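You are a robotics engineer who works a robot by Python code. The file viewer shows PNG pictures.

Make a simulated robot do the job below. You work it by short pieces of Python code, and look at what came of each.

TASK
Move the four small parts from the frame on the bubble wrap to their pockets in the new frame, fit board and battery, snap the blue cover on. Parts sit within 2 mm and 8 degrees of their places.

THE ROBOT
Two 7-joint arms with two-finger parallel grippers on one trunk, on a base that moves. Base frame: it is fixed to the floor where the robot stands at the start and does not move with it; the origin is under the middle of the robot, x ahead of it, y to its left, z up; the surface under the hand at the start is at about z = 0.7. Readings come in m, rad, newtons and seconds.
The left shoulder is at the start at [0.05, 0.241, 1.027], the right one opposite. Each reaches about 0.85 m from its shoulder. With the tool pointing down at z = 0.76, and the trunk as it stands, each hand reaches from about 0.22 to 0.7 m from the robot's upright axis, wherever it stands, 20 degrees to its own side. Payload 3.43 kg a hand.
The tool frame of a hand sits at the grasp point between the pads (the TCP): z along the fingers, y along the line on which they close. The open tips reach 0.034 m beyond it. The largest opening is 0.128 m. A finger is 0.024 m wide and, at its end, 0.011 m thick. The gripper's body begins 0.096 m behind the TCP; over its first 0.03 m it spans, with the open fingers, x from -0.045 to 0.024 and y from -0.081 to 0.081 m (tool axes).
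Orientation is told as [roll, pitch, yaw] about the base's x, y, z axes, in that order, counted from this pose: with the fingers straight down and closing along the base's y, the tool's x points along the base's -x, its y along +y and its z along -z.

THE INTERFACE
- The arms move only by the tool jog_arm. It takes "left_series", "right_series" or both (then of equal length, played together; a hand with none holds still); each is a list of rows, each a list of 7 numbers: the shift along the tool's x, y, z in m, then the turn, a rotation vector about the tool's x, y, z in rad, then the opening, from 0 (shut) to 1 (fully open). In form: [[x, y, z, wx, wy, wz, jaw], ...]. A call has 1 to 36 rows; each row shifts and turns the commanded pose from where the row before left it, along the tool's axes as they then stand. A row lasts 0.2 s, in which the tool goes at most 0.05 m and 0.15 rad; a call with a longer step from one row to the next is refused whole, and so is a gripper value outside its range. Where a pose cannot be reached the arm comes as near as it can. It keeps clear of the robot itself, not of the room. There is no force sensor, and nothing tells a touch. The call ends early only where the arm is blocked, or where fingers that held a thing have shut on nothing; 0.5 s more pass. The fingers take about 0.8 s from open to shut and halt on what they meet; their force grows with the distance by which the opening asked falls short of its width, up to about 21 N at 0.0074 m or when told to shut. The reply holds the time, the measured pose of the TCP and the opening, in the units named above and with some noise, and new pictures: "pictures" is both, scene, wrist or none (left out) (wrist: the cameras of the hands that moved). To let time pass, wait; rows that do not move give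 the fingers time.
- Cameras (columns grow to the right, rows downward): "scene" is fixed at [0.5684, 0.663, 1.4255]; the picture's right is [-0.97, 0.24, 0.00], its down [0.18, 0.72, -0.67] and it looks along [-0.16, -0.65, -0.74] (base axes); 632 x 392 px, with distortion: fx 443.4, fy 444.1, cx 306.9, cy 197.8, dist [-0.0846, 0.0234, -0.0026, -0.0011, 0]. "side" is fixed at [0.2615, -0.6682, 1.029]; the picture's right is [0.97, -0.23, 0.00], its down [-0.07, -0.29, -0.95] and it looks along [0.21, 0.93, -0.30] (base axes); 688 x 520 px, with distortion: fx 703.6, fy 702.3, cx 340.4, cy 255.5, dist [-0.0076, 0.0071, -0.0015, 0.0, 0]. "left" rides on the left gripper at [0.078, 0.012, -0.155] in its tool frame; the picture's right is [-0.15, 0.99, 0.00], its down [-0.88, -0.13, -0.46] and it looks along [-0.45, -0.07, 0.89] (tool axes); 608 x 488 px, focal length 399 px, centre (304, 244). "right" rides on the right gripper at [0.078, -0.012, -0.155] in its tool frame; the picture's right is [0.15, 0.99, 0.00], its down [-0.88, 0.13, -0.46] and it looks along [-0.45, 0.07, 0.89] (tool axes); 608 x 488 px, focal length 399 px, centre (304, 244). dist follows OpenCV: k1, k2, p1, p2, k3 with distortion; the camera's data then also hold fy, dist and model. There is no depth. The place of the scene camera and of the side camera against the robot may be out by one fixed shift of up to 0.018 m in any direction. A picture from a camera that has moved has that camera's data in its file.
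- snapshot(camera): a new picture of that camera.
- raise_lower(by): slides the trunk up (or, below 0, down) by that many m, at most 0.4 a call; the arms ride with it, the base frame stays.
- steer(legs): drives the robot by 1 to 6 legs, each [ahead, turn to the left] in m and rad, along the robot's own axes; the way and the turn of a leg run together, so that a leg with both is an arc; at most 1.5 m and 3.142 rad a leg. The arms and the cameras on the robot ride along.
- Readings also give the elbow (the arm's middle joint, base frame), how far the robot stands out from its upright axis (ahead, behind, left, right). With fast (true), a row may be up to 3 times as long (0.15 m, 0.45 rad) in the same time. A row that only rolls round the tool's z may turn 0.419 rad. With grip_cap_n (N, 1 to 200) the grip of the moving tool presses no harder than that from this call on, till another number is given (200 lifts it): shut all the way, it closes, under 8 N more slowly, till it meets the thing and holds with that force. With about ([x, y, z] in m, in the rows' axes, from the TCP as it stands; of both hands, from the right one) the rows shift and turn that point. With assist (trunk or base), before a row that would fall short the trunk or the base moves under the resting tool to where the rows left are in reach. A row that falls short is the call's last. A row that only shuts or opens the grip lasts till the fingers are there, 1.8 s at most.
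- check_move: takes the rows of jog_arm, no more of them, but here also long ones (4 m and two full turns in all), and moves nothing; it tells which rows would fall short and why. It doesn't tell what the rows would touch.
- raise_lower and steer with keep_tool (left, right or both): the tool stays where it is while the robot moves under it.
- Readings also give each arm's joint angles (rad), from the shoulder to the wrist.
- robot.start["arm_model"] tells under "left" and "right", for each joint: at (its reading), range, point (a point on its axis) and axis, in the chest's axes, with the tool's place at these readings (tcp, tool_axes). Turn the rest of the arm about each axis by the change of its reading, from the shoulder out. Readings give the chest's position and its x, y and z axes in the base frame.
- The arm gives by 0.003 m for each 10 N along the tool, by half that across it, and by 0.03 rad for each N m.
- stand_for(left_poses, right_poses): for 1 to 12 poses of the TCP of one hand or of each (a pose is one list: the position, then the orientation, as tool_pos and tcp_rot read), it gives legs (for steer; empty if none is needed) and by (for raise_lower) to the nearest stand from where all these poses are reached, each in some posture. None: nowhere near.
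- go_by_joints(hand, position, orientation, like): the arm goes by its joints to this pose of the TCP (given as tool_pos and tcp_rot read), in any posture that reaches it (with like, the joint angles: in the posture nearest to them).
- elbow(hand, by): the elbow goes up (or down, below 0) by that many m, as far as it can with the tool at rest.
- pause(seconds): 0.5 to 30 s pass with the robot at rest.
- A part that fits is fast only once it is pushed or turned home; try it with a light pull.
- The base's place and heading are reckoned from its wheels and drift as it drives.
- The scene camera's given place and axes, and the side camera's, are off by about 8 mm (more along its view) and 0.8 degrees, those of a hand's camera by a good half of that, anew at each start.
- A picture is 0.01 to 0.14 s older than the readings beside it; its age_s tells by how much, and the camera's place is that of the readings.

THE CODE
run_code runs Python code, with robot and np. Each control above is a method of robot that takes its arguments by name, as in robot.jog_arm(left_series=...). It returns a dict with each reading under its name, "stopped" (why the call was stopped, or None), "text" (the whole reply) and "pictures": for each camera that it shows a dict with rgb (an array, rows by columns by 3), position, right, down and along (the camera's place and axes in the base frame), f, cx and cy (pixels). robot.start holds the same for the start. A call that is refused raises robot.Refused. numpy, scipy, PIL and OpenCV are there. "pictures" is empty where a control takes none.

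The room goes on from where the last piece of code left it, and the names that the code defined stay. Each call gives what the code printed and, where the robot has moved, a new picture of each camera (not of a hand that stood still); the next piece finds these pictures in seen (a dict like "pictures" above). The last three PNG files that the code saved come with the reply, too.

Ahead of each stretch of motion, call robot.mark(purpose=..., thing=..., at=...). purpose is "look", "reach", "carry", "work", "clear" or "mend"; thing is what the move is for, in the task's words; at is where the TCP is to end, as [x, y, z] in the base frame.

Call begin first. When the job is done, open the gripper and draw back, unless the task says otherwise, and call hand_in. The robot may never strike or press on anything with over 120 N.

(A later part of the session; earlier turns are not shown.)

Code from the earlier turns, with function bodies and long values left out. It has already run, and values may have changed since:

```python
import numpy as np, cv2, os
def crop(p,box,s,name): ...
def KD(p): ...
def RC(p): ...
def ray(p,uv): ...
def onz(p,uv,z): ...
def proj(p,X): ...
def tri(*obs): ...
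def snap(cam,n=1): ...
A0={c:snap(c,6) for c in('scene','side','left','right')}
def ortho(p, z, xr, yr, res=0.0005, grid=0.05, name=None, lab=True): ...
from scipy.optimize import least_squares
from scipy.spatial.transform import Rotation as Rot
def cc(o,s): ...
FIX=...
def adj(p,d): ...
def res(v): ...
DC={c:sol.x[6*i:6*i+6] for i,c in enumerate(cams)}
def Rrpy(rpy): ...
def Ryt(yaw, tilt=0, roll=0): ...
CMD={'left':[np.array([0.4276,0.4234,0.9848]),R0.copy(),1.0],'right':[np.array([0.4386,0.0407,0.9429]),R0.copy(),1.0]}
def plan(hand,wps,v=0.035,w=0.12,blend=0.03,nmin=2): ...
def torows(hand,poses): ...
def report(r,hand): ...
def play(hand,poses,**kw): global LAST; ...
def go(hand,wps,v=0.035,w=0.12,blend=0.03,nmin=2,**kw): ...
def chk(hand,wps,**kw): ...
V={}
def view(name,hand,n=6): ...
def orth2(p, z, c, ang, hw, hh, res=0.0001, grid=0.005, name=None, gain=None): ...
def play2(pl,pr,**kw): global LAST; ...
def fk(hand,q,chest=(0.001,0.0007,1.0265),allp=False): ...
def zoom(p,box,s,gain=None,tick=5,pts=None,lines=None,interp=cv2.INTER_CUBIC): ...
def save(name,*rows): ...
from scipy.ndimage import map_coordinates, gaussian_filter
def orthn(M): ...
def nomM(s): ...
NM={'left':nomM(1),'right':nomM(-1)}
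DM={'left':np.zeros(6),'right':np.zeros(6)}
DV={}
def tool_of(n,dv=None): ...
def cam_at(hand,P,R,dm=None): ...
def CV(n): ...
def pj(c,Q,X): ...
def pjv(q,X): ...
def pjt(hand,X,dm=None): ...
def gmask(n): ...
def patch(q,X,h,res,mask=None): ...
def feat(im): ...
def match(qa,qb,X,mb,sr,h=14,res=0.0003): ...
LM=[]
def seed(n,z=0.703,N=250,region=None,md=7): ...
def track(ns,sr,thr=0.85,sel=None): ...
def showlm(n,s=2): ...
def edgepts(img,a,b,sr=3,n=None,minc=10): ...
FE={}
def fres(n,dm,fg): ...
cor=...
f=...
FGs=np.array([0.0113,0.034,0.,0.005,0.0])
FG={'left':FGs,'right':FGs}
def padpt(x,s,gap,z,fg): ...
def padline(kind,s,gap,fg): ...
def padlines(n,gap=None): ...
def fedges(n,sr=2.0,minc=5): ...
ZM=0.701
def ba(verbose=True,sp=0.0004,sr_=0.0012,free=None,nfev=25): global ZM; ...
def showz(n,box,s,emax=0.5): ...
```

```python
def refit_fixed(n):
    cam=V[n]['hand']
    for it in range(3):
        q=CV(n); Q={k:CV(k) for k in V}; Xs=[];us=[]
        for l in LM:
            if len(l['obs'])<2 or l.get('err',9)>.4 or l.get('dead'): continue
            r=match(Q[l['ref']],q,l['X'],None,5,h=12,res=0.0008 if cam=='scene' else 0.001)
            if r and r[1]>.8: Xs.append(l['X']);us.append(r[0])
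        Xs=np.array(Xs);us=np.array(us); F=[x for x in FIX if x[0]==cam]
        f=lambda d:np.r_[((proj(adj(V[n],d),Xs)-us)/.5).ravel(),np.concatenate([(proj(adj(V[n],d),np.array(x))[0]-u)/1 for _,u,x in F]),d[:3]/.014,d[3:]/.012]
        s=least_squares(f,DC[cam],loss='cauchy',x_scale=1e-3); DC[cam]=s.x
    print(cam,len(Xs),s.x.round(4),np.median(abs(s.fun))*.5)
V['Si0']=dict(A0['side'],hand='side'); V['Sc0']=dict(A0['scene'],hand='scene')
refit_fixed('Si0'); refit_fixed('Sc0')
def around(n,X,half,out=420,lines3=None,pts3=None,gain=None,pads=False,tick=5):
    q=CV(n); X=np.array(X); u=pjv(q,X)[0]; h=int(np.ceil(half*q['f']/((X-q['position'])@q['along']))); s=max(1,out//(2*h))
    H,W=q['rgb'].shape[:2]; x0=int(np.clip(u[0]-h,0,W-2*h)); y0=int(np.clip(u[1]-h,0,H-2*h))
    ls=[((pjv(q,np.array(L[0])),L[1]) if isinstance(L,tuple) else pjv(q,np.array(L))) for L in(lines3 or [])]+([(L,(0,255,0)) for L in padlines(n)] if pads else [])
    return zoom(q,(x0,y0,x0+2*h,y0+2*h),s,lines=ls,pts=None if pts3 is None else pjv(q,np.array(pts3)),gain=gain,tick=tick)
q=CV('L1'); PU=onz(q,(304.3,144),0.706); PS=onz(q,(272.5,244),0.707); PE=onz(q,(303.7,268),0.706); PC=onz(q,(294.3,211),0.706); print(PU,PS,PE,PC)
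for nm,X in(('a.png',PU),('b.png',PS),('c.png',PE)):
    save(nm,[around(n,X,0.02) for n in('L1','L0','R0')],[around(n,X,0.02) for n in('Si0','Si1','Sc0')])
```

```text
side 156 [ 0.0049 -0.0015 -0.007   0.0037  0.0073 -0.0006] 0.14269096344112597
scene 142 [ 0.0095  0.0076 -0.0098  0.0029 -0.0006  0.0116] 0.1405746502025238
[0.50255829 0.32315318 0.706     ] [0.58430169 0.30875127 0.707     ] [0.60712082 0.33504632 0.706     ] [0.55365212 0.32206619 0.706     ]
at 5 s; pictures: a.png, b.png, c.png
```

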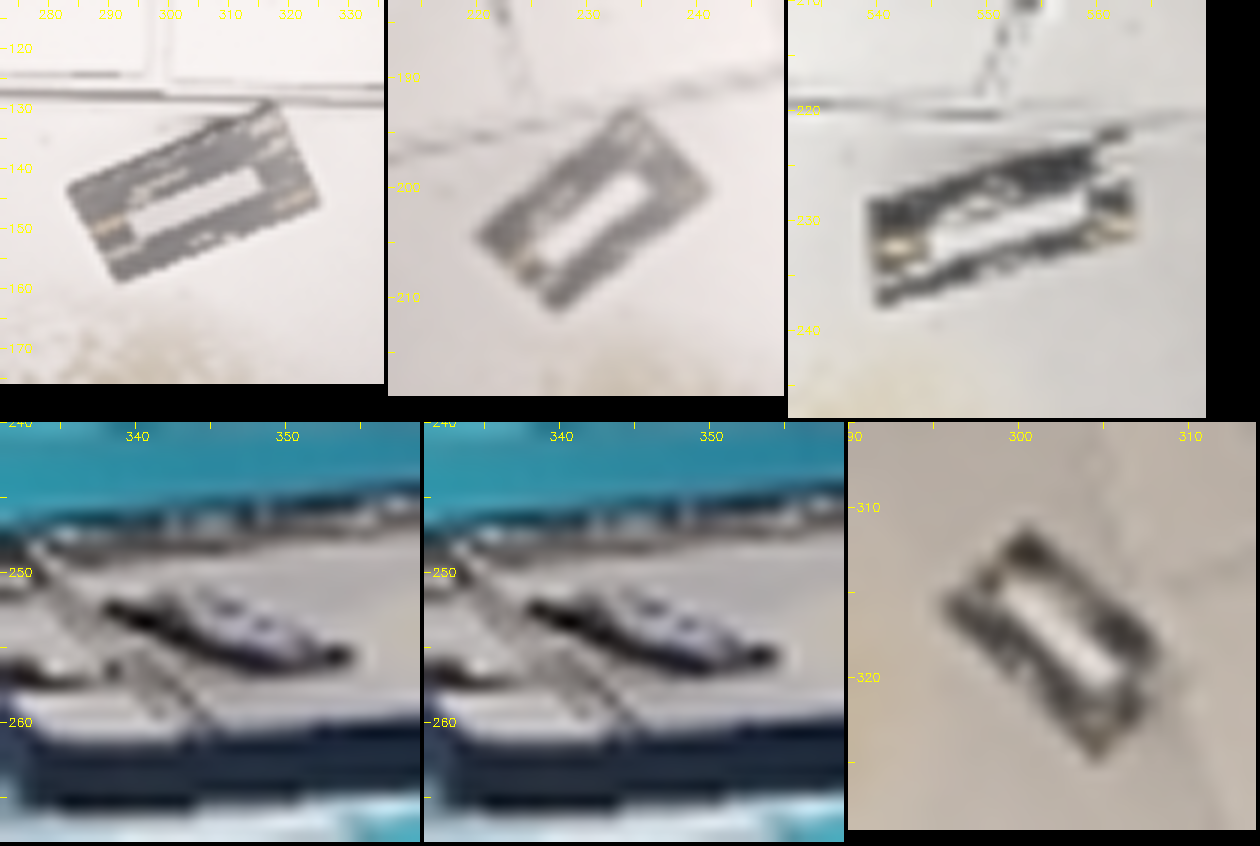

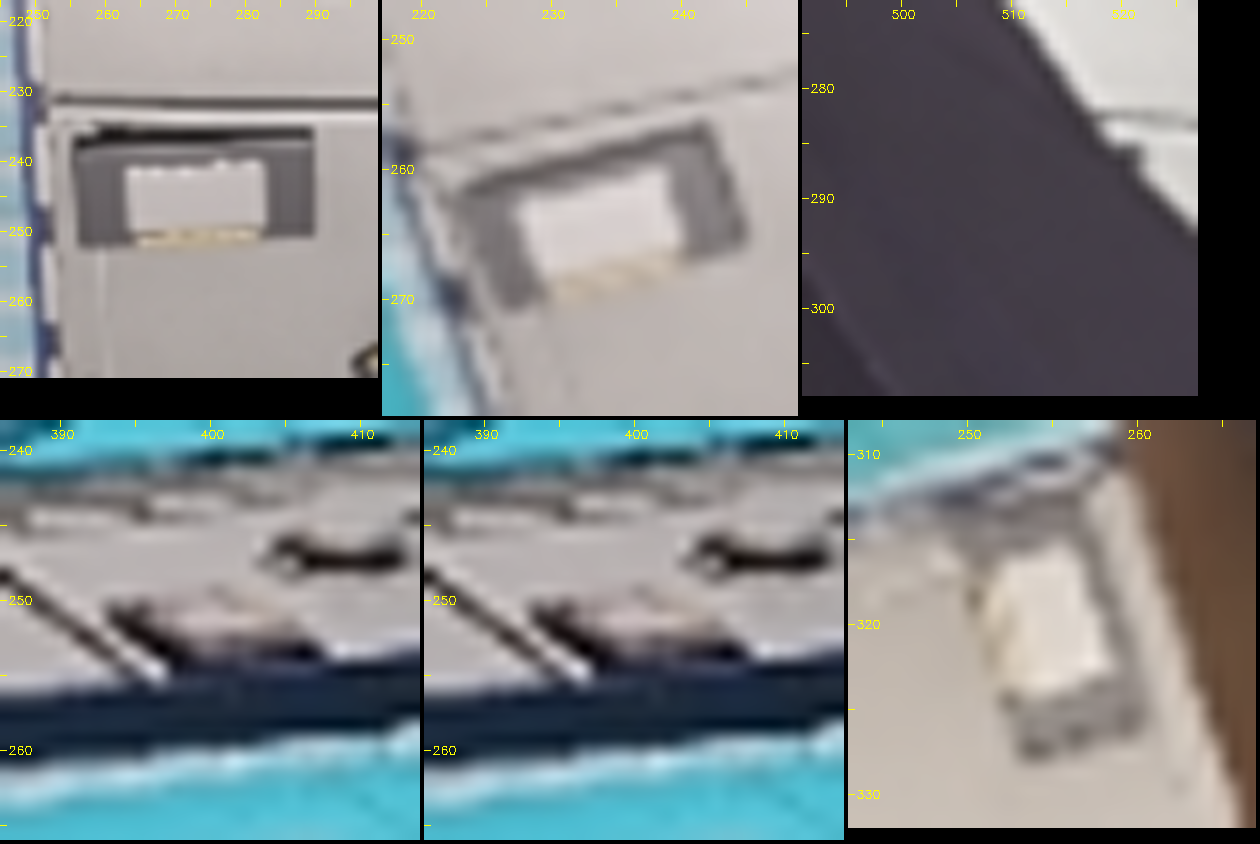

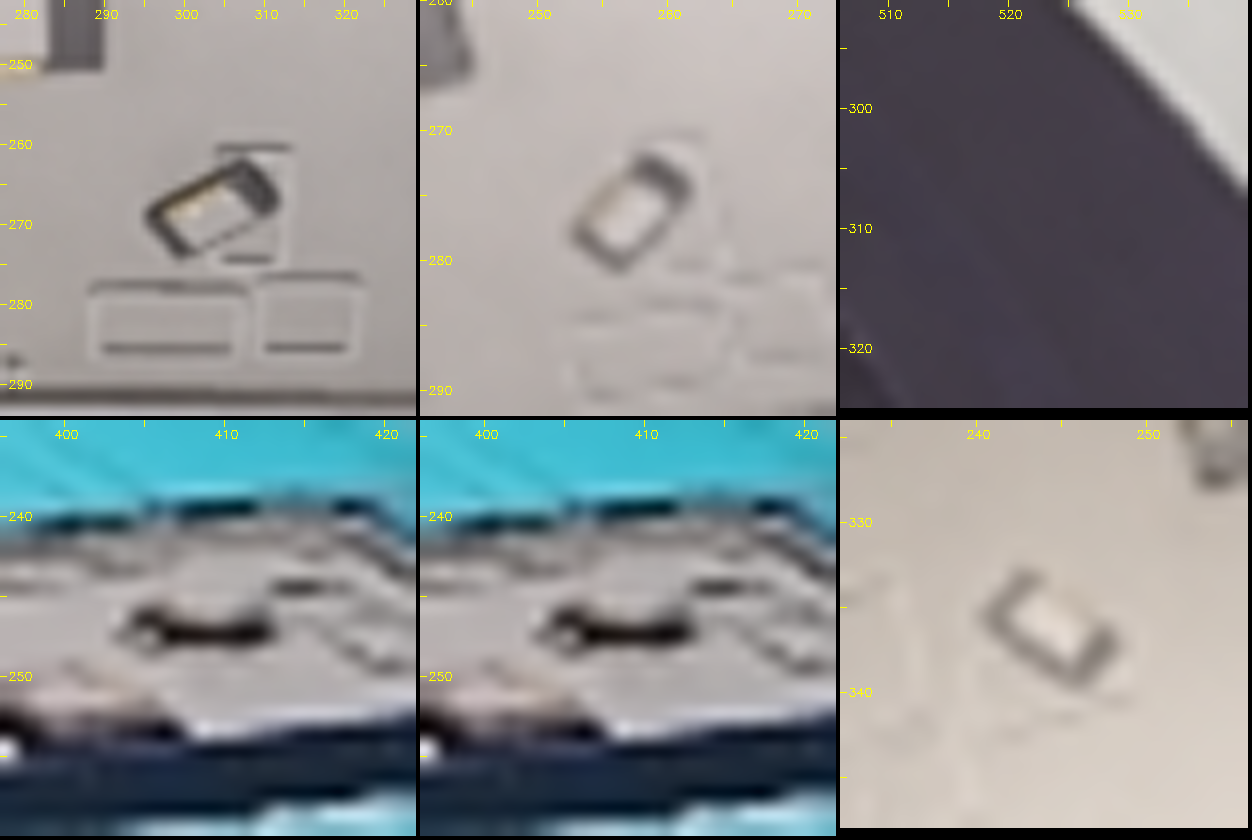

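```python
def T3(**o): return tri(*[(CV(n),uv) for n,uv in o.items()])
def rect(cs):
    cs=np.array(cs); e1=(cs[1]-cs[0]+cs[2]-cs[3])/2; e2=(cs[3]-cs[0]+cs[2]-cs[1])/2
    print('centre',cs.mean(0).round(4),'size',round(np.linalg.norm(e1)*1e3,1),round(np.linalg.norm(e2)*1e3,1),'ang',np.degrees([np.arctan2(e1[1],e1[0]),np.arctan2(e2[1],e2[0])]).round(1),'h',((cs[:,2]-ZM)*1e3).round(1))
    return cs.mean(0)
o=[T3(L1=a,L0=b,R0=c) for a,b,c in zip([(282.7,143.2),(317.6,128.5),(325.8,146.2),(291.7,159.7)],[(219.5,204.3),(233.7,192.3),(241.3,200.1),(227.3,211.7)],[(539.0,228.2),(562.7,221),(564,231.2),(539.8,238)])]
for x in o: print(x)
rect([x[0] for x in o])
q=CV('L1')
rect([onz(q,u,ZM+.0068) for u in[(255.5,238.8),(289.7,237.2),(290,251),(256.3,252.3)]])
rect([onz(q,u,ZM+.006) for u in[(295.2,269),(307.5,262.8),(312,267.8),(299.7,274.5)]])
rect([onz(q,u,ZM+.006) for u in[(287.3,208.2),(298.2,205),(301.5,214),(290.3,217.3)]])
orth2(q,ZM+.004,(0.555,0.327),3.5,0.045,0.09,0.00015,name='a.png')
save('b.png',[around(n,PC,0.01) for n in('L1','L0','R0')],[around(n,PC,0.01) for n in('Si0','Sc0')])
```

```text
(array([0.5035, 0.3096, 0.7056]), [[-0.0, -0.2], [-0.0, -0.2], [-0.0, 0.2]])
(array([0.4909, 0.3299, 0.7072]), [[-0.1, -0.3], [0.0, -0.1], [-0.0, 0.2]])
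(array([0.5018, 0.3365, 0.7073]), [[-0.1, -0.4], [0.1, 0.2], [0.1, 0.0]])
(array([0.5148, 0.3163, 0.7044]), [[-0.2, -0.3], [0.1, 0.1], [0.1, 0.0]])
centre [0.5028 0.3231 0.7061] size 24.1 13.0 ang [122.3  30.9] h [5.4 7.  7.1 4.2]
centre [0.5851 0.3091 0.707 ] size 25.6 13.2 ang [98.7  5.7] h [6.8 6.8 6.8 6.8]
centre [0.6075 0.335  0.7062] size 11.9 6.7 ang [131.2  38.7] h [6. 6. 6. 6.]
centre [0.5536 0.3221 0.7062] size 8.3 8.0 ang [115.3  22. ] h [6. 6. 6. 6.]
at 5 s; pictures: a.png, b.png
```

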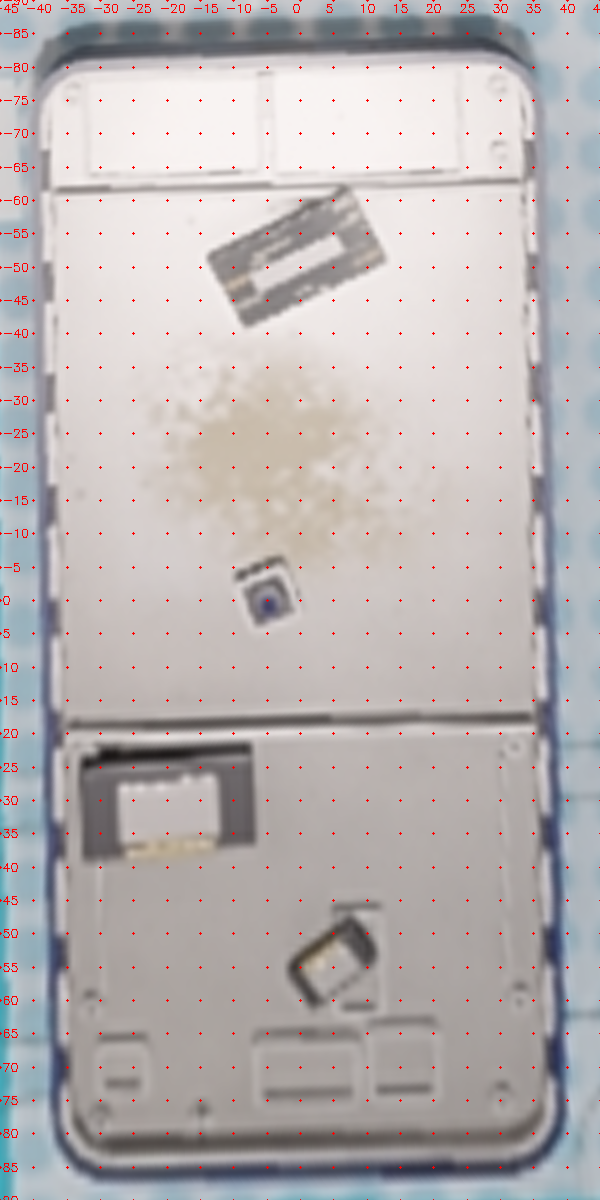

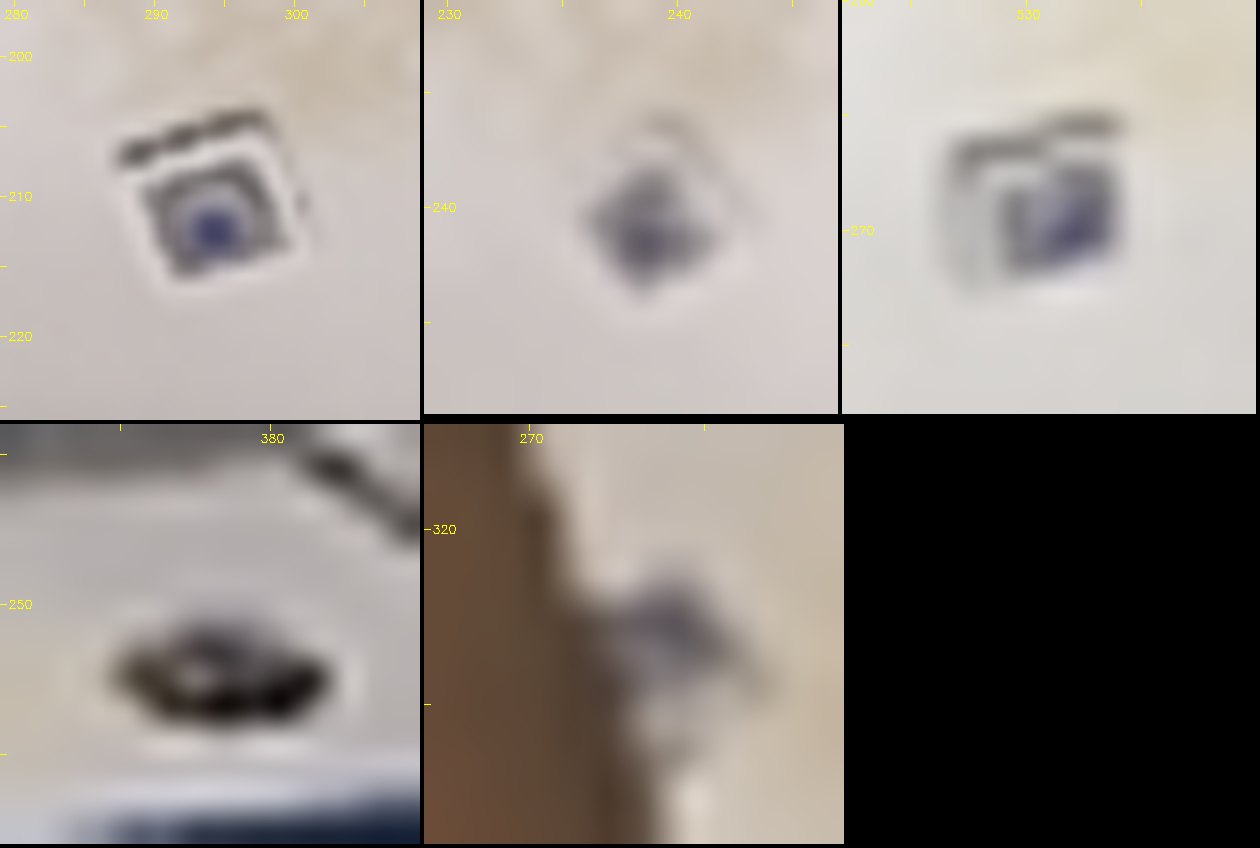

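```python
G=np.array([0.0118,0,0.0342])   # midpoint of the pads' low corners, tool frame
def dirv(a): a=np.radians(a); return np.array([np.cos(a),np.sin(a),0])
def atG(xy,h,R,g=G): return np.array([xy[0],xy[1],ZM+h])-R@g
def newview(n,hand='left',sd=True,full=False,edges=True,hide=None,sel=None):
    p=view(n,hand,8)
    if hide is not None: p['hide']=hide
    track([n],12,0.85,sel); ba(False,free=[n])
    if edges: fedges(n,1.8)
    track([n],5,0.8,sel)
    ba(free=None if full else [n])
    P,R=tool_of(n); g=P+R@G; cp,cR,_=p['cmd']
    print('G at',g.round(4),'h',round((g[2]-ZM)*1e3,2),'actual-cmd at G',((g-cp-cR@G)*1e3).round(2),'rot',(Rot.from_matrix(R@cR.T).as_rotvec()*1e3).round(1))
    return p
PU=np.array([0.5028,0.3231,0]); Rg=Ryt(31.7,12); t=atG(PU+0.004*dirv(31.7),0.0125,Rg); print(t)
robot.mark(purpose='reach',thing='small part (port board)',at=atG(PU+0.004*dirv(31.7),0.0036,Rg).tolist())
go('left',[(t,Rg,0.034)],v=0.02,w=0.08,nmin=5)
newview('L2',full=True); view('Si2','side',6)
save('a.png',around('L2',[.505,.325,.706],0.04,1100,pads=True))
```

```text
[0.50997367 0.32753055 0.74863544]
left t 6.2 stopped None pos [0.5125 0.3282 0.7504] err mm [2.5 0.7 1.8] rot err mrad [2.6 3.3 4.6] gap 0.0341
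   q [-0.976, 2.433, 0.534, 1.724, 1.752, -0.887, 1.346] elbow [0.2579, 0.4348, 1.1515] chest [0.0008, 0.0003, 1.0282]
L2 cam in tool [ 0.0785  0.0129 -0.154 ] [-0.4498 -0.0676  0.8905]
L2 matched 105; 
L2 matched 113; 
median px 0.082 n 1005
left [ 1.88  0.2  -6.45  5.26  4.98 -3.77] sd [0.28 0.17 0.59 0.68 1.65 0.91]
right [ 1.77  3.1  -3.95  9.68 -3.1  -7.31] sd [0.26 0.18 0.57 0.61 1.58 0.86]
pad [11.87 34.37  0.46 -2.76 -0.66] [0.08 0.48 0.07 1.26 1.22] mat 0.70102 0.64
   L0 [-0.41  0.05 -0.33 -0.02  1.52 -0.14] 178 0.13
   R0 [ 0.16  0.76 -0.48  0.93 -0.04  0.8 ] 286 0.09
   R1 [-0.62 -0.3  -0.13  0.86  0.79  0.37] 227 0.07
   L1 [ 0.43 -0.09  0.58  0.21 -0.13  0.04] 160 0.08
   R2 [ 0.32 -0.5  -0.04 -0.47 -0.69 -0.78] 41 0.05
   L2 [ 0.12  0.08  0.39 -0.28 -0.58 -0.85] 113 0.07
G at [0.5065 0.3261 0.7132] h 12.17 actual-cmd at G [0.3  0.89 0.47] rot [2.2 3.6 2.5]
at 6 s; pictures: scene, left, side, a.png
```

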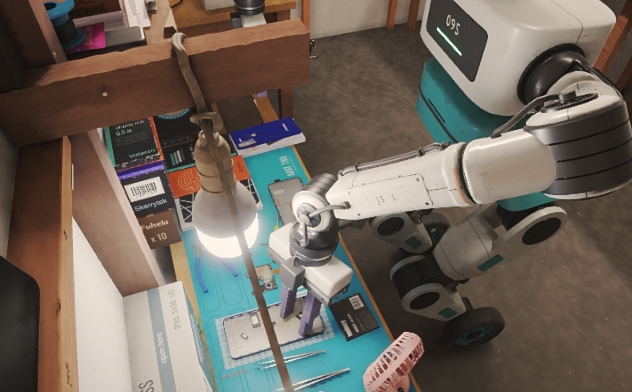

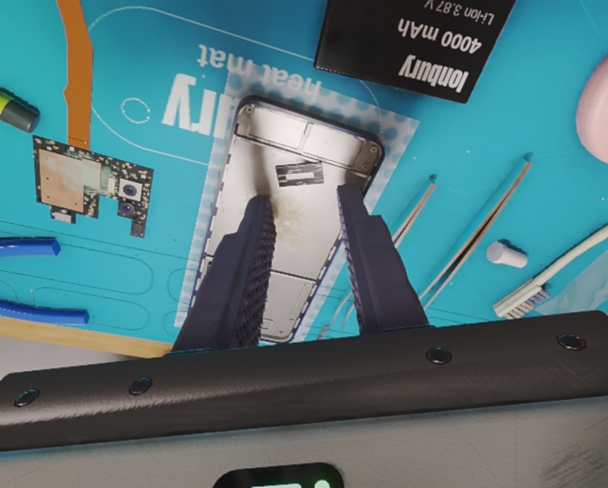

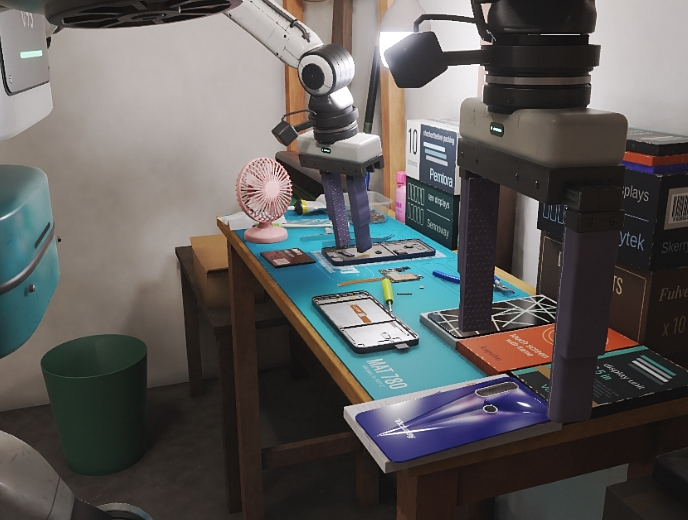

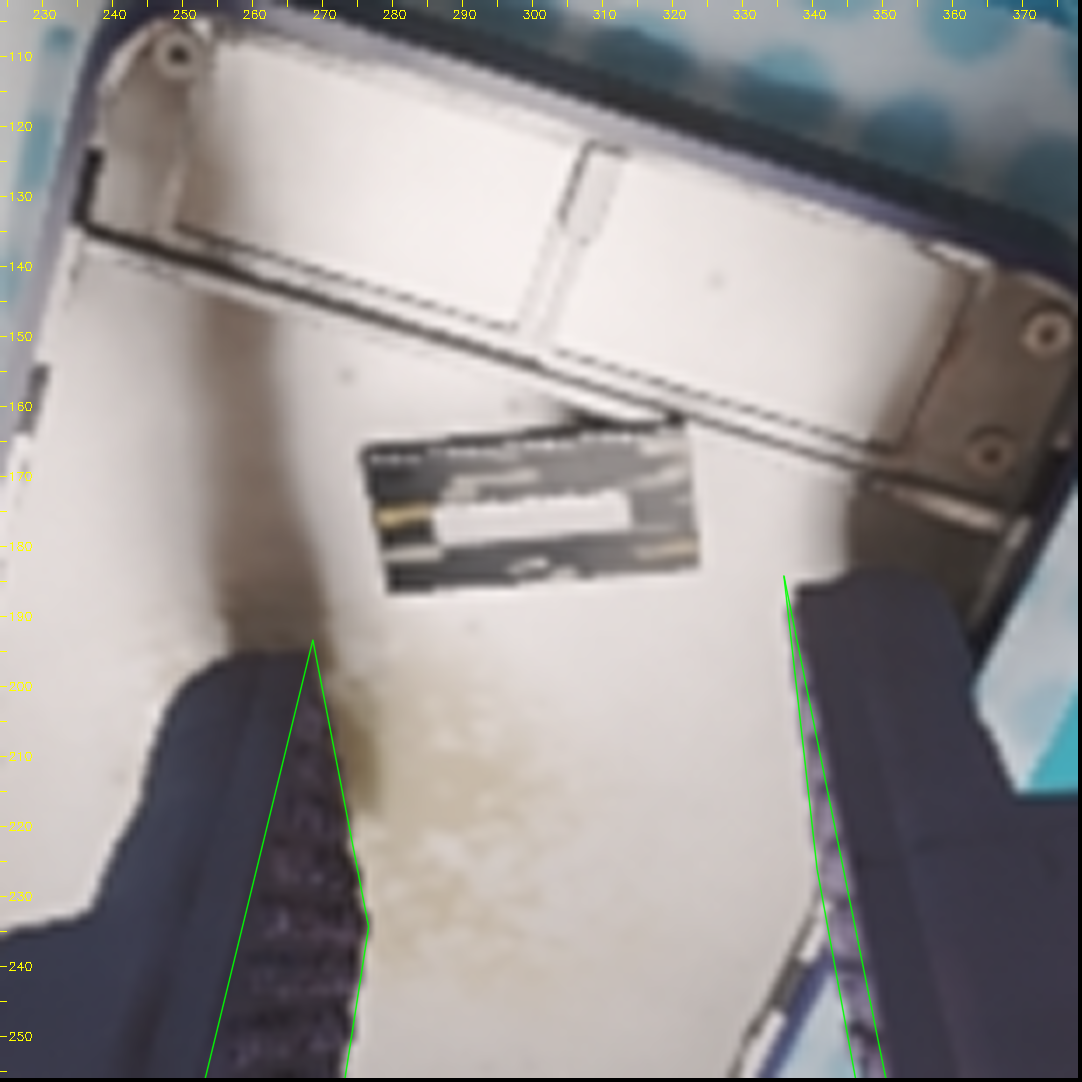

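```python
def sweep(xy,ns,half=0.008,hs=np.arange(-1,10,.1)*1e-3,res=0.0003,hp=8):
    Q=[CV(n) for n in ns]; h=int(half/res); out=[]
    for z in hs:
        F=[feat(patch(q,np.array([xy[0],xy[1],ZM+z]),h,res)[0]) for q in Q]; F=[f-cv2.GaussianBlur(f,(0,0),hp) for f in F]
        out.append([np.corrcoef(F[0].ravel(),f.ravel())[0,1] for f in F[1:]])
    out=np.array(out); return [(n,round(hs[i]*1e3,1),round(out[i,k],2)) for k,(n,i) in enumerate(zip(ns[1:],out.argmax(0)))]
print('stain',sweep((0.528,0.322),['L1','L0','R0'],0.012))
print('stain',sweep((0.525,0.320),['L1','L0','R0','L2'],0.006))
print('text',sweep((0.465,0.28),['L1','L0','R0','L2'],0.007))
print('wrap',sweep((0.50,0.369),['L1','L0','R0'],0.004),sweep((0.60,0.374),['L1','L0'],0.005))
q=CV('L2')
o=[T3(L1=a,L0=b,R0=c,L2=d) for a,b,c,d in zip([(282.9,143.8),(317.8,129.3),(325.8,146.2),(291.7,159.7)],[(219.5,204.5),(233.7,192.6),(241.3,200.1),(227.3,211.7)],[(539.3,228.4),(562.9,221.3),(564,231.2),(540.2,238)],[(275.6,167.0),(322,162.5),(324,183),(279.3,186.8)])]
for x in o: print(x)
UC=np.array([x[0] for x in o]); PU=rect(UC)
print('rib foot',[onz(q,u,ZM+.0035).round(4) for u in[(240,134.8),(300,153.2),(348,167.5)]])
print('rib far top',[onz(q,u,ZM+.006).round(4) for u in[(252,143.6),(263,147),(348,172.3),(364,177.5)]])
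def tooltf(n,X): P,R=tool_of(n); return (np.array(X)-P)@R
print((tooltf('L2',UC)*1e3).round(1))
save('a.png',[zoom(V['L2'],(232,100,282,150),14),zoom(V['L2'],(335,140,385,190),14)])
save('b.png',[around('Si2',[.51,.325,.71],0.04,900,lines3=[[tool_of('L2')[0]+tool_of('L2')[1]@np.array([x,y,z]) for x,z in((.012,0),(.012,.034),(-.012,.034),(-.012,0))] for y in(0.017,-0.028)])])
save('c.png',zoom(V['L2'],(20,120,170,245),8))
```

```text
stain [('L0', np.float64(4.2), np.float64(0.94)), ('R0', np.float64(4.1), np.float64(0.84))]
stain [('L0', np.float64(3.9), np.float64(0.94)), ('R0', np.float64(4.1), np.float64(0.89)), ('L2', np.float64(2.7), np.float64(0.39))]
text [('L0', np.float64(0.1), np.float64(0.96)), ('R0', np.float64(-0.1), np.float64(0.97)), ('L2', np.float64(-0.5), np.float64(0.96))]
wrap [('L0', np.float64(0.1), np.float64(0.94)), ('R0', np.float64(1.4), np.float64(0.7))] [('L0', np.float64(-1.0), np.float64(0.67))]
(array([0.5029, 0.3097, 0.707 ]), [[0.0, -0.2], [0.1, -0.1], [0.1, 0.4], [-0.3, -0.5]])
(array([0.4905, 0.33  , 0.7087]), [[-0.1, -0.2], [0.1, 0.0], [0.2, 0.4], [-0.3, -0.9]])
(array([0.5011, 0.3365, 0.7081]), [[-0.2, -0.2], [0.1, 0.2], [0.1, 0.1], [0.2, -0.4]])
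(array([0.5139, 0.3163, 0.7057]), [[-0.1, -0.2], [0.0, 0.1], [0.0, 0.0], [0.1, -0.0]])
centre [0.5021 0.3231 0.7074] size 23.9 12.7 ang [121.9  31.2] h [6.  7.7 7.1 4.7]
rib foot [array([0.4948, 0.2881, 0.7045]), array([0.4924, 0.319 , 0.7045]), array([0.49  , 0.3452, 0.7045])]
rib far top [array([0.4958, 0.2947, 0.707 ]), array([0.4953, 0.3003, 0.707 ]), array([0.4914, 0.3456, 0.707 ]), array([0.4908, 0.3548, 0.707 ])]
[[ 24.5 -12.   37.8]
 [ 24.   11.7  36.3]
 [ 12.   11.7  39.4]
 [ 12.2 -12.2  41.7]]
at 6 s; pictures: a.png, b.png, c.png
```

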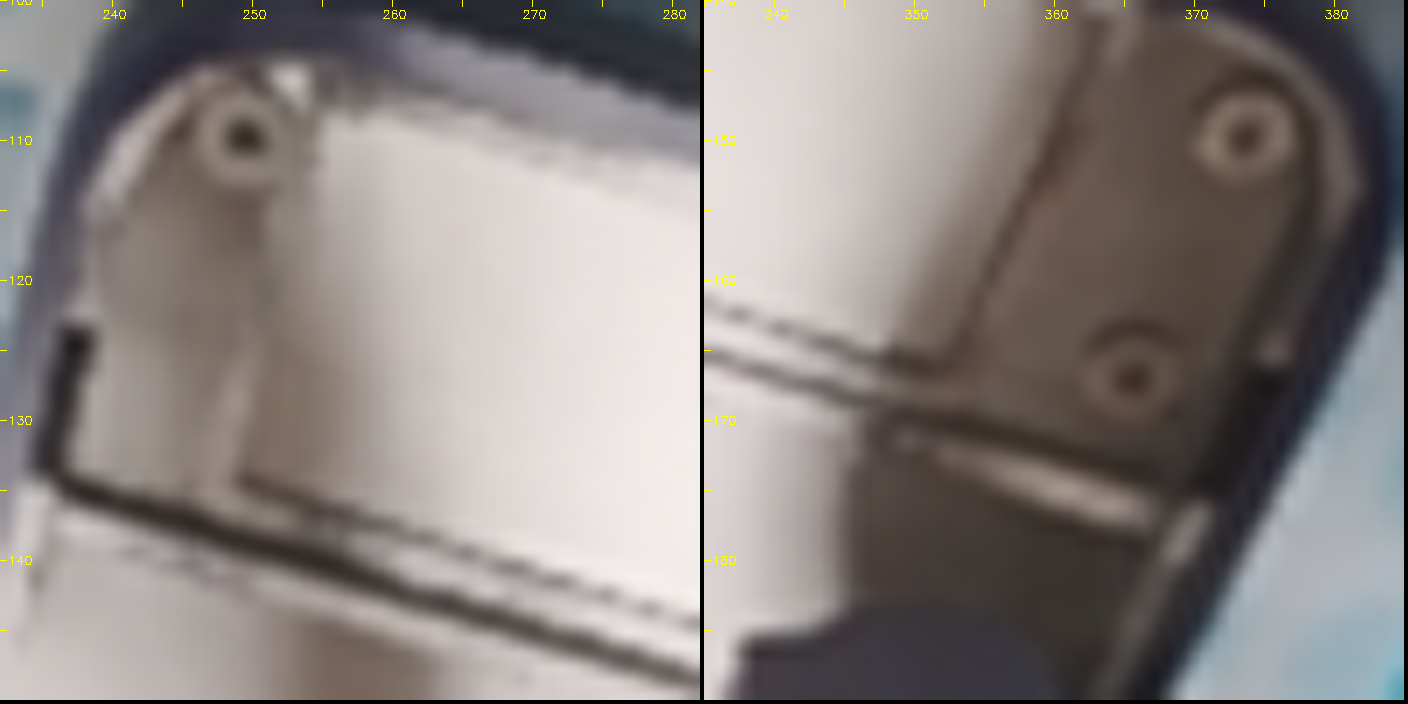

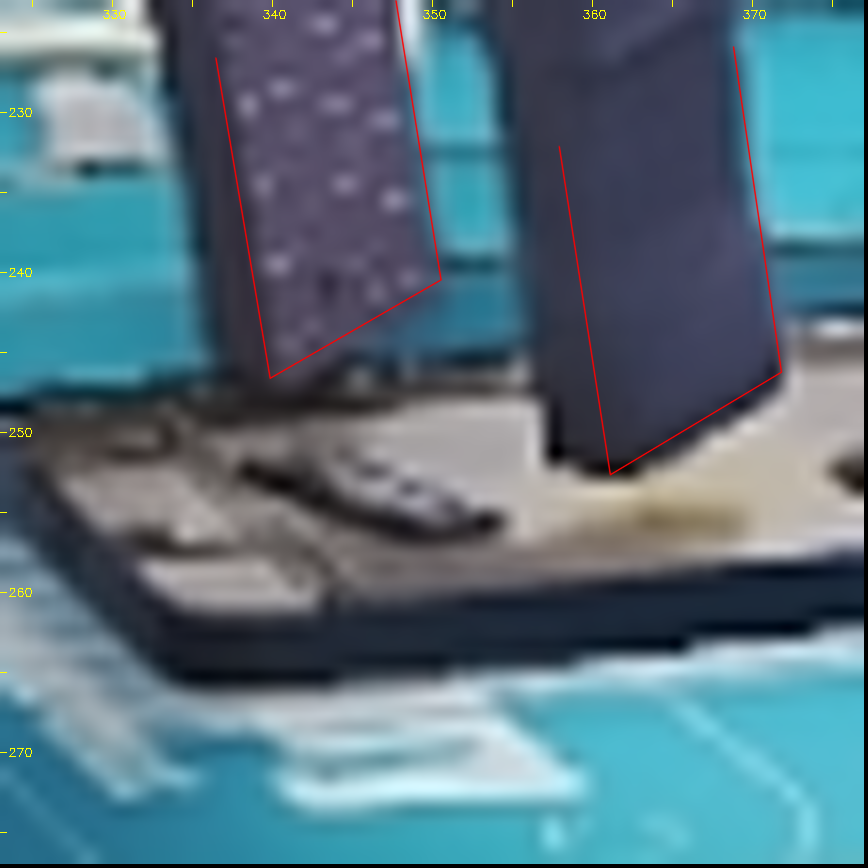

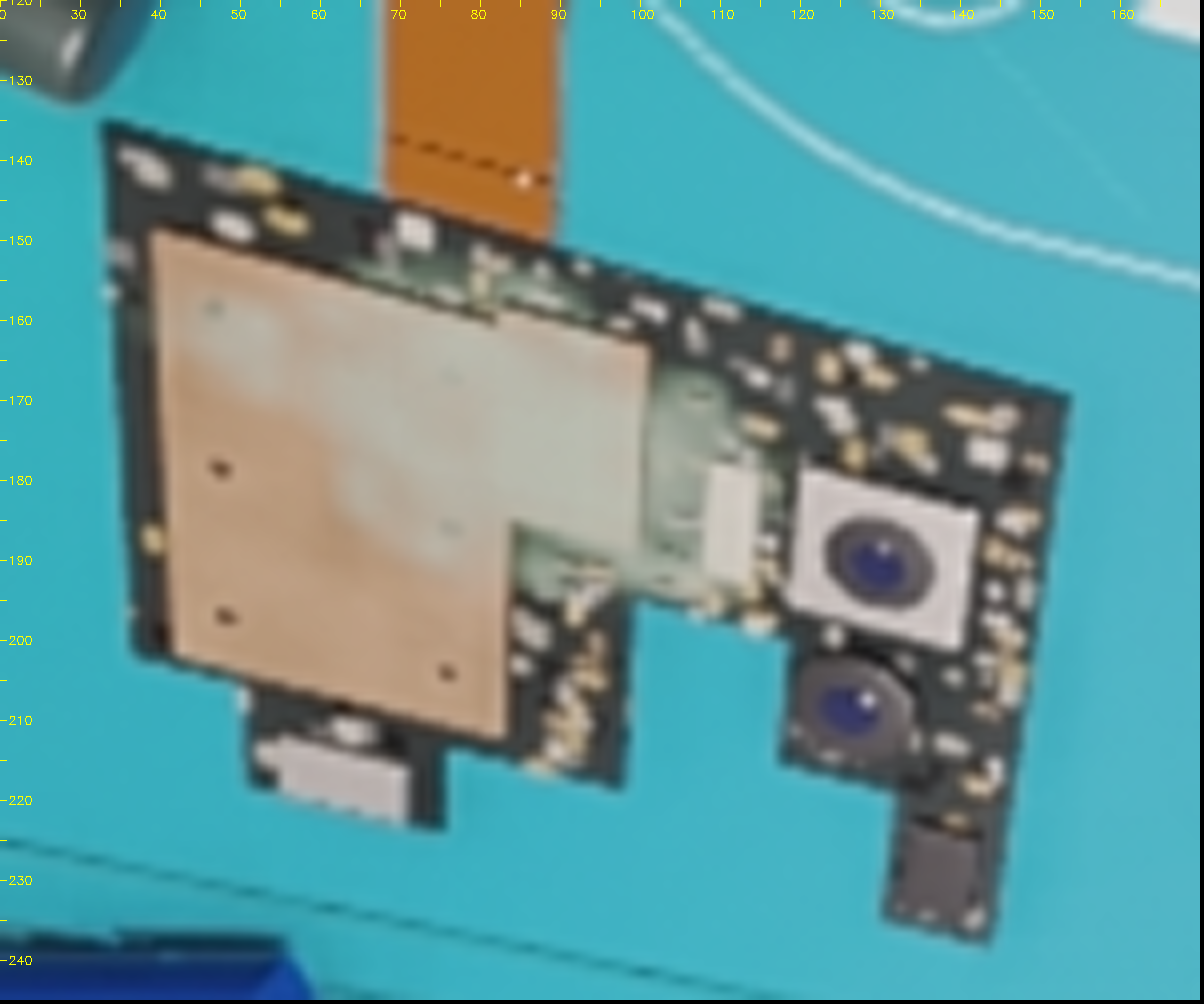

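```python
Rg=Ryt(7,8); g=np.array([0.5019,0.3231,0])-0.004*dirv(7)+[0,-0.0004,0]
robot.mark(purpose='reach',thing='small part (port board)',at=atG(g,0.0044,Rg).tolist())
go('left',[(atG(g,0.0105,Rg),Rg,0.034),(atG(g,0.0046,Rg),Rg,0.034)],v=0.004,w=0.1,blend=0.001)
newview('L3')
print((tooltf('L3',UC)*1e3).round(1))
save('a.png',around('L3',[.502,.323,.706],0.035,1100,pads=True))
```

```text
left t 8.0 stopped None pos [0.5049 0.3241 0.7421] err mm [0.1 1.  1. ] rot err mrad [1.8 1.9 1.1] gap 0.0341
   q [-1.026, 2.36, 0.6, 1.695, 1.82, -0.902, 0.806] elbow [0.2537, 0.4548, 1.1298] chest [0.0009, 0.0003, 1.0282]
L3 cam in tool [ 0.0778  0.0104 -0.1543] [-0.4507 -0.0669  0.8901]
L3 matched 100; 
L3 matched 104; 
median px 0.084 n 1112
   L3 [ 0.38  0.98  0.32  0.61  0.63 -0.07] 104 0.08
G at [0.4973 0.3231 0.7059] h 4.88 actual-cmd at G [-0.63  0.84  0.28] rot [2.3 2.5 1.5]
[[  7.8 -13.9  33.6]
 [ 17.3   7.7  30.6]
 [  6.1  12.9  32.8]
 [ -3.7  -8.7  36.5]]
at 8 s; pictures: scene, left, side, a.png
```

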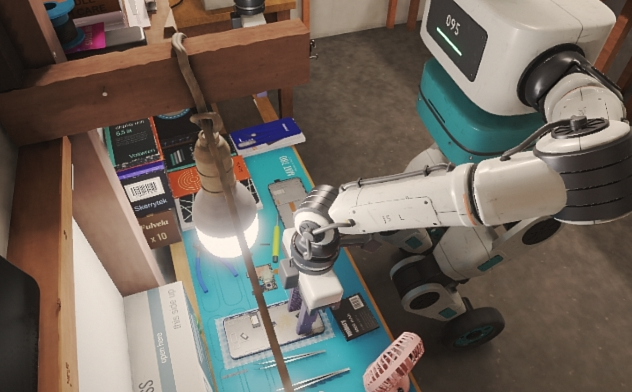

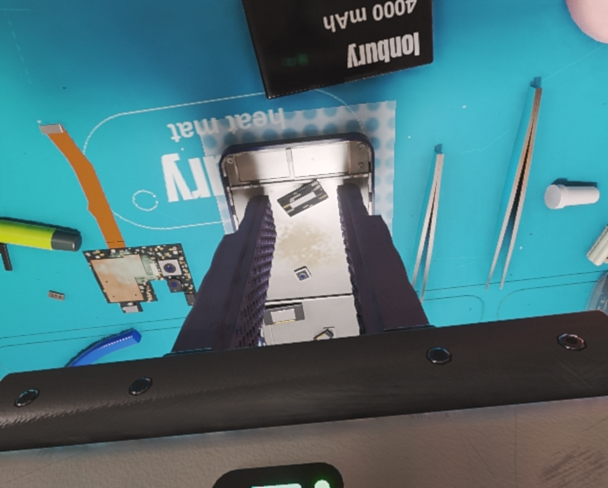

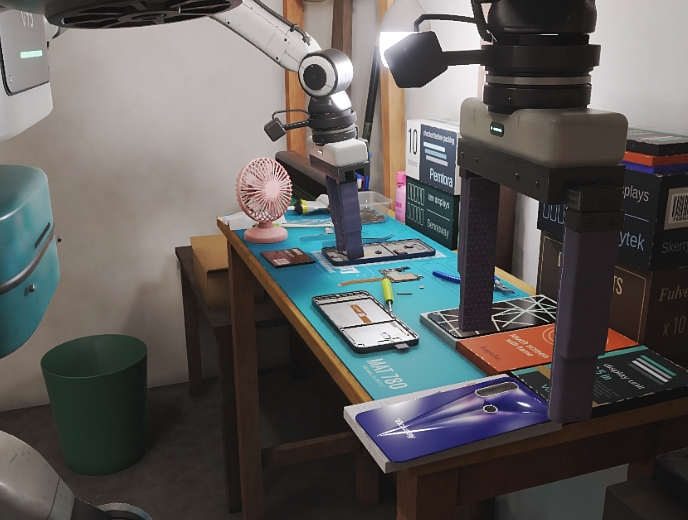

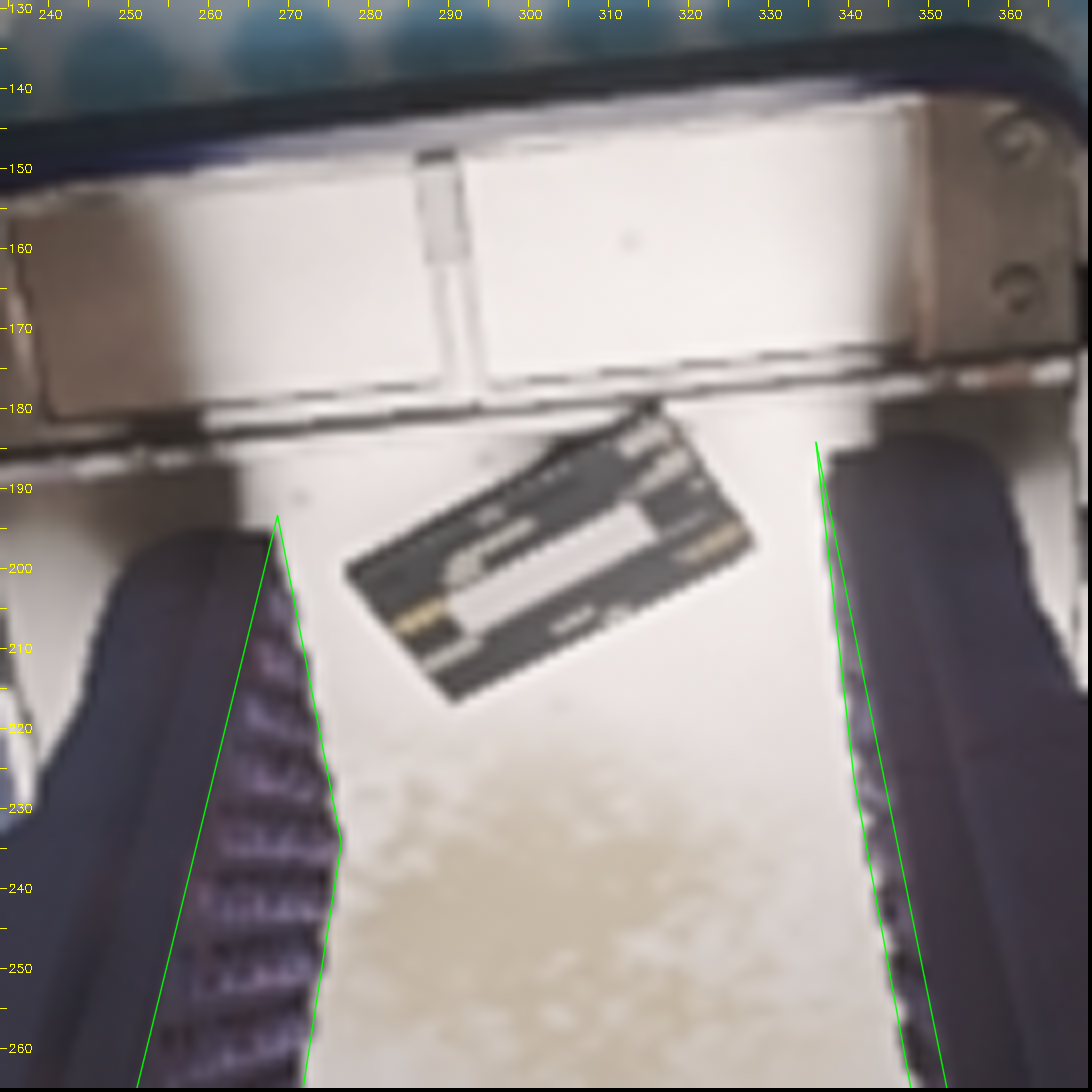

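```python
def hold(hand,gap,n=1): return [(CMD[hand][0].copy(),CMD[hand][1].copy(),gap/0.128)]*n
def shifted(hand,d): return CMD[hand][0]+np.array(d)
ps=plan('left',[(shifted('left',[0,-0.0003,-0.0011]),None,None)],v=0.004)
ps=ps+[ps[-1]]+[(ps[-1][0],ps[-1][1],0.0)]
r=play('left',ps,grip_cap_n=3)
print(r['text'])
newview('L4',edges=False)
print((tooltf('L4',UC)*1e3).round(1))
save('a.png',around('L4',[.502,.323,.706],0.03,1100,pads=True,pts3=UC))
```

```text
left t 9.6 stopped None pos [0.5055 0.3226 0.7415] err mm [ 0.7 -0.2  1.5] rot err mrad [-0.9 -0.5  3.7] gap 0.0269
   q [-1.025, 2.358, 0.599, 1.7, 1.817, -0.899, 0.813] elbow [0.2537, 0.4548, 1.1298] chest [0.0007, 0.0002, 1.0282]
time: 9.6
left_tool_pos: [0.5055, 0.3226, 0.7415]
left_tcp_rot: [-0.001, -0.14, 0.126]
left_finger_gap: 0.0269
left_joint angles: [-1.025, 2.358, 0.599, 1.7, 1.817, -0.899, 0.813]
left_elbow: [0.2537, 0.4548, 1.1298]
right_tool_pos: [0.4782, -0.2697, 0.8404]
right_tcp_rot: [0.0, 0.0, -0.001]
right_finger_gap: 0.1281
right_joint angles: [1.806, 0.89, -1.738, 1.696, -1.422, 1.569, -2.347]
right_elbow: [0.2534, -0.4708, 1.075]
left joints allow a turn about the tool's z of: [3.84, -2.269]
trunk travel left (down, up): [-0.198, 0.203]
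robot x, y, heading: [-0.0039, 0.0009, -0.003]
stands out: [0.537, 0.28, 0.526, 0.536]
chest position: [0.0007, 0.0002, 1.0282]
chest axes: [[1.0, 0.0, 0.0002], [0.0, 1.0, 0.0001], [-0.0002, -0.0001, 1.0]]
L4 cam in tool [ 0.0779  0.0117 -0.1549] [-0.4496 -0.0663  0.8907]
L4 matched 95; 
L4 matched 103; 
median px 0.085 n 1217
   L4 [-0.33  0.47  0.25  1.08 -0.13 -0.46] 103 0.08
G at [0.4967 0.3222 0.7056] h 4.6 actual-cmd at G [-1.23  0.32  1.1 ] rot [0.9 0.7 3.4]
[[  7.1 -13.2  33.5]
 [ 16.5   8.5  30.4]
 [  5.4  13.6  32.6]
 [ -4.4  -8.   36.4]]
at 10 s; pictures: scene, left, side, a.png
```

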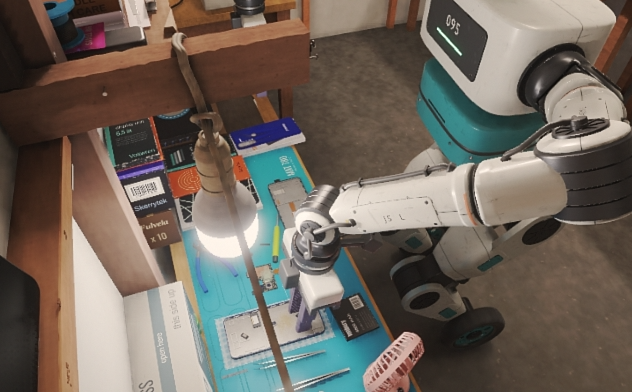

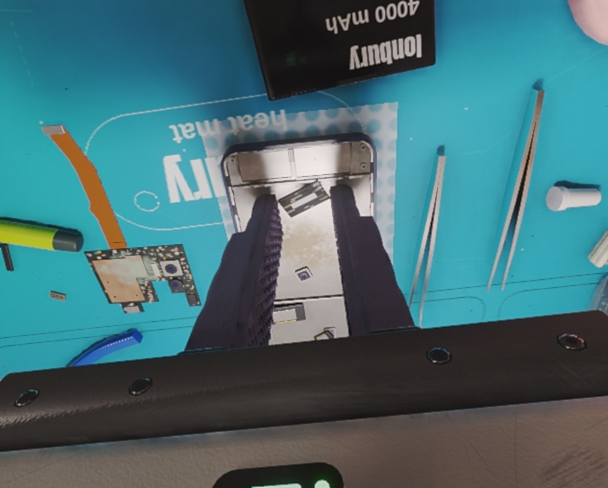

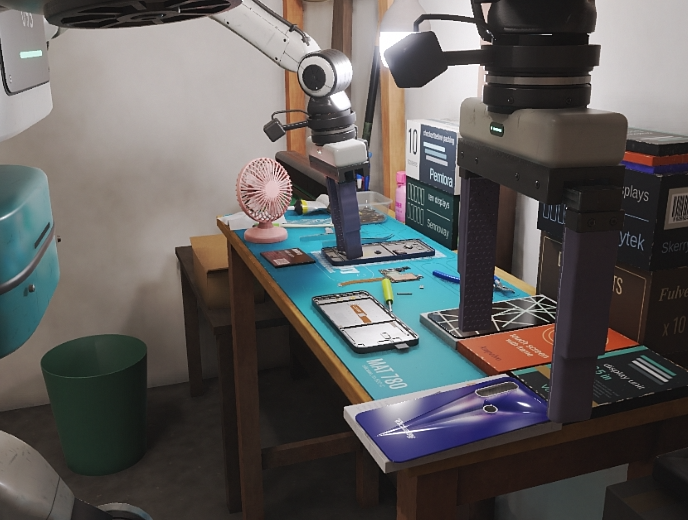

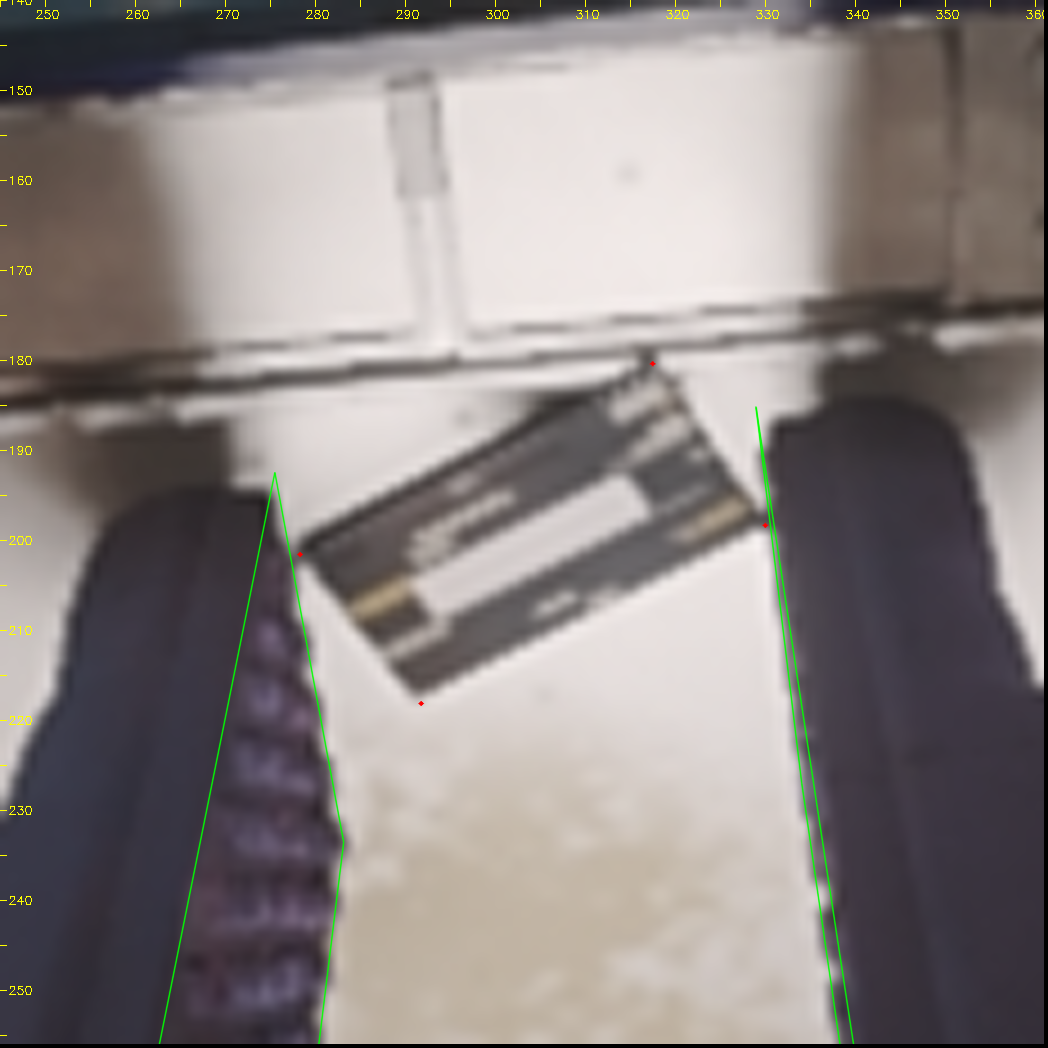

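```python
q=CV('R1')
FC=np.array([0.4605,0.0735,0]); FA=6.4
a=orth2(q,ZM+.007,FC,FA,0.09,0.045,0.000125,name='a.png')
b=orth2(q,ZM+.0037,FC+0.065*dirv(FA+90),FA,0.02,0.04,0.00008,gain=(150,255))
c=orth2(q,ZM+.0037,FC-0.06*dirv(FA+90),FA,0.025,0.04,0.00008,gain=(80,210))
save('b.png',[c,b])
OC=np.array([0.5555,0.327,0])
a=orth2(CV('L2'),ZM+.0047,OC-0.07*dirv(4.6),4.6,0.04,0.017,0.00007,gain=(100,255))
b=orth2(CV('L3'),ZM+.0047,OC-0.07*dirv(4.6),4.6,0.04,0.017,0.00007,gain=(60,255))
save('c.png',a,b)
```

```text
at 10 s; pictures: a.png, b.png, c.png
```

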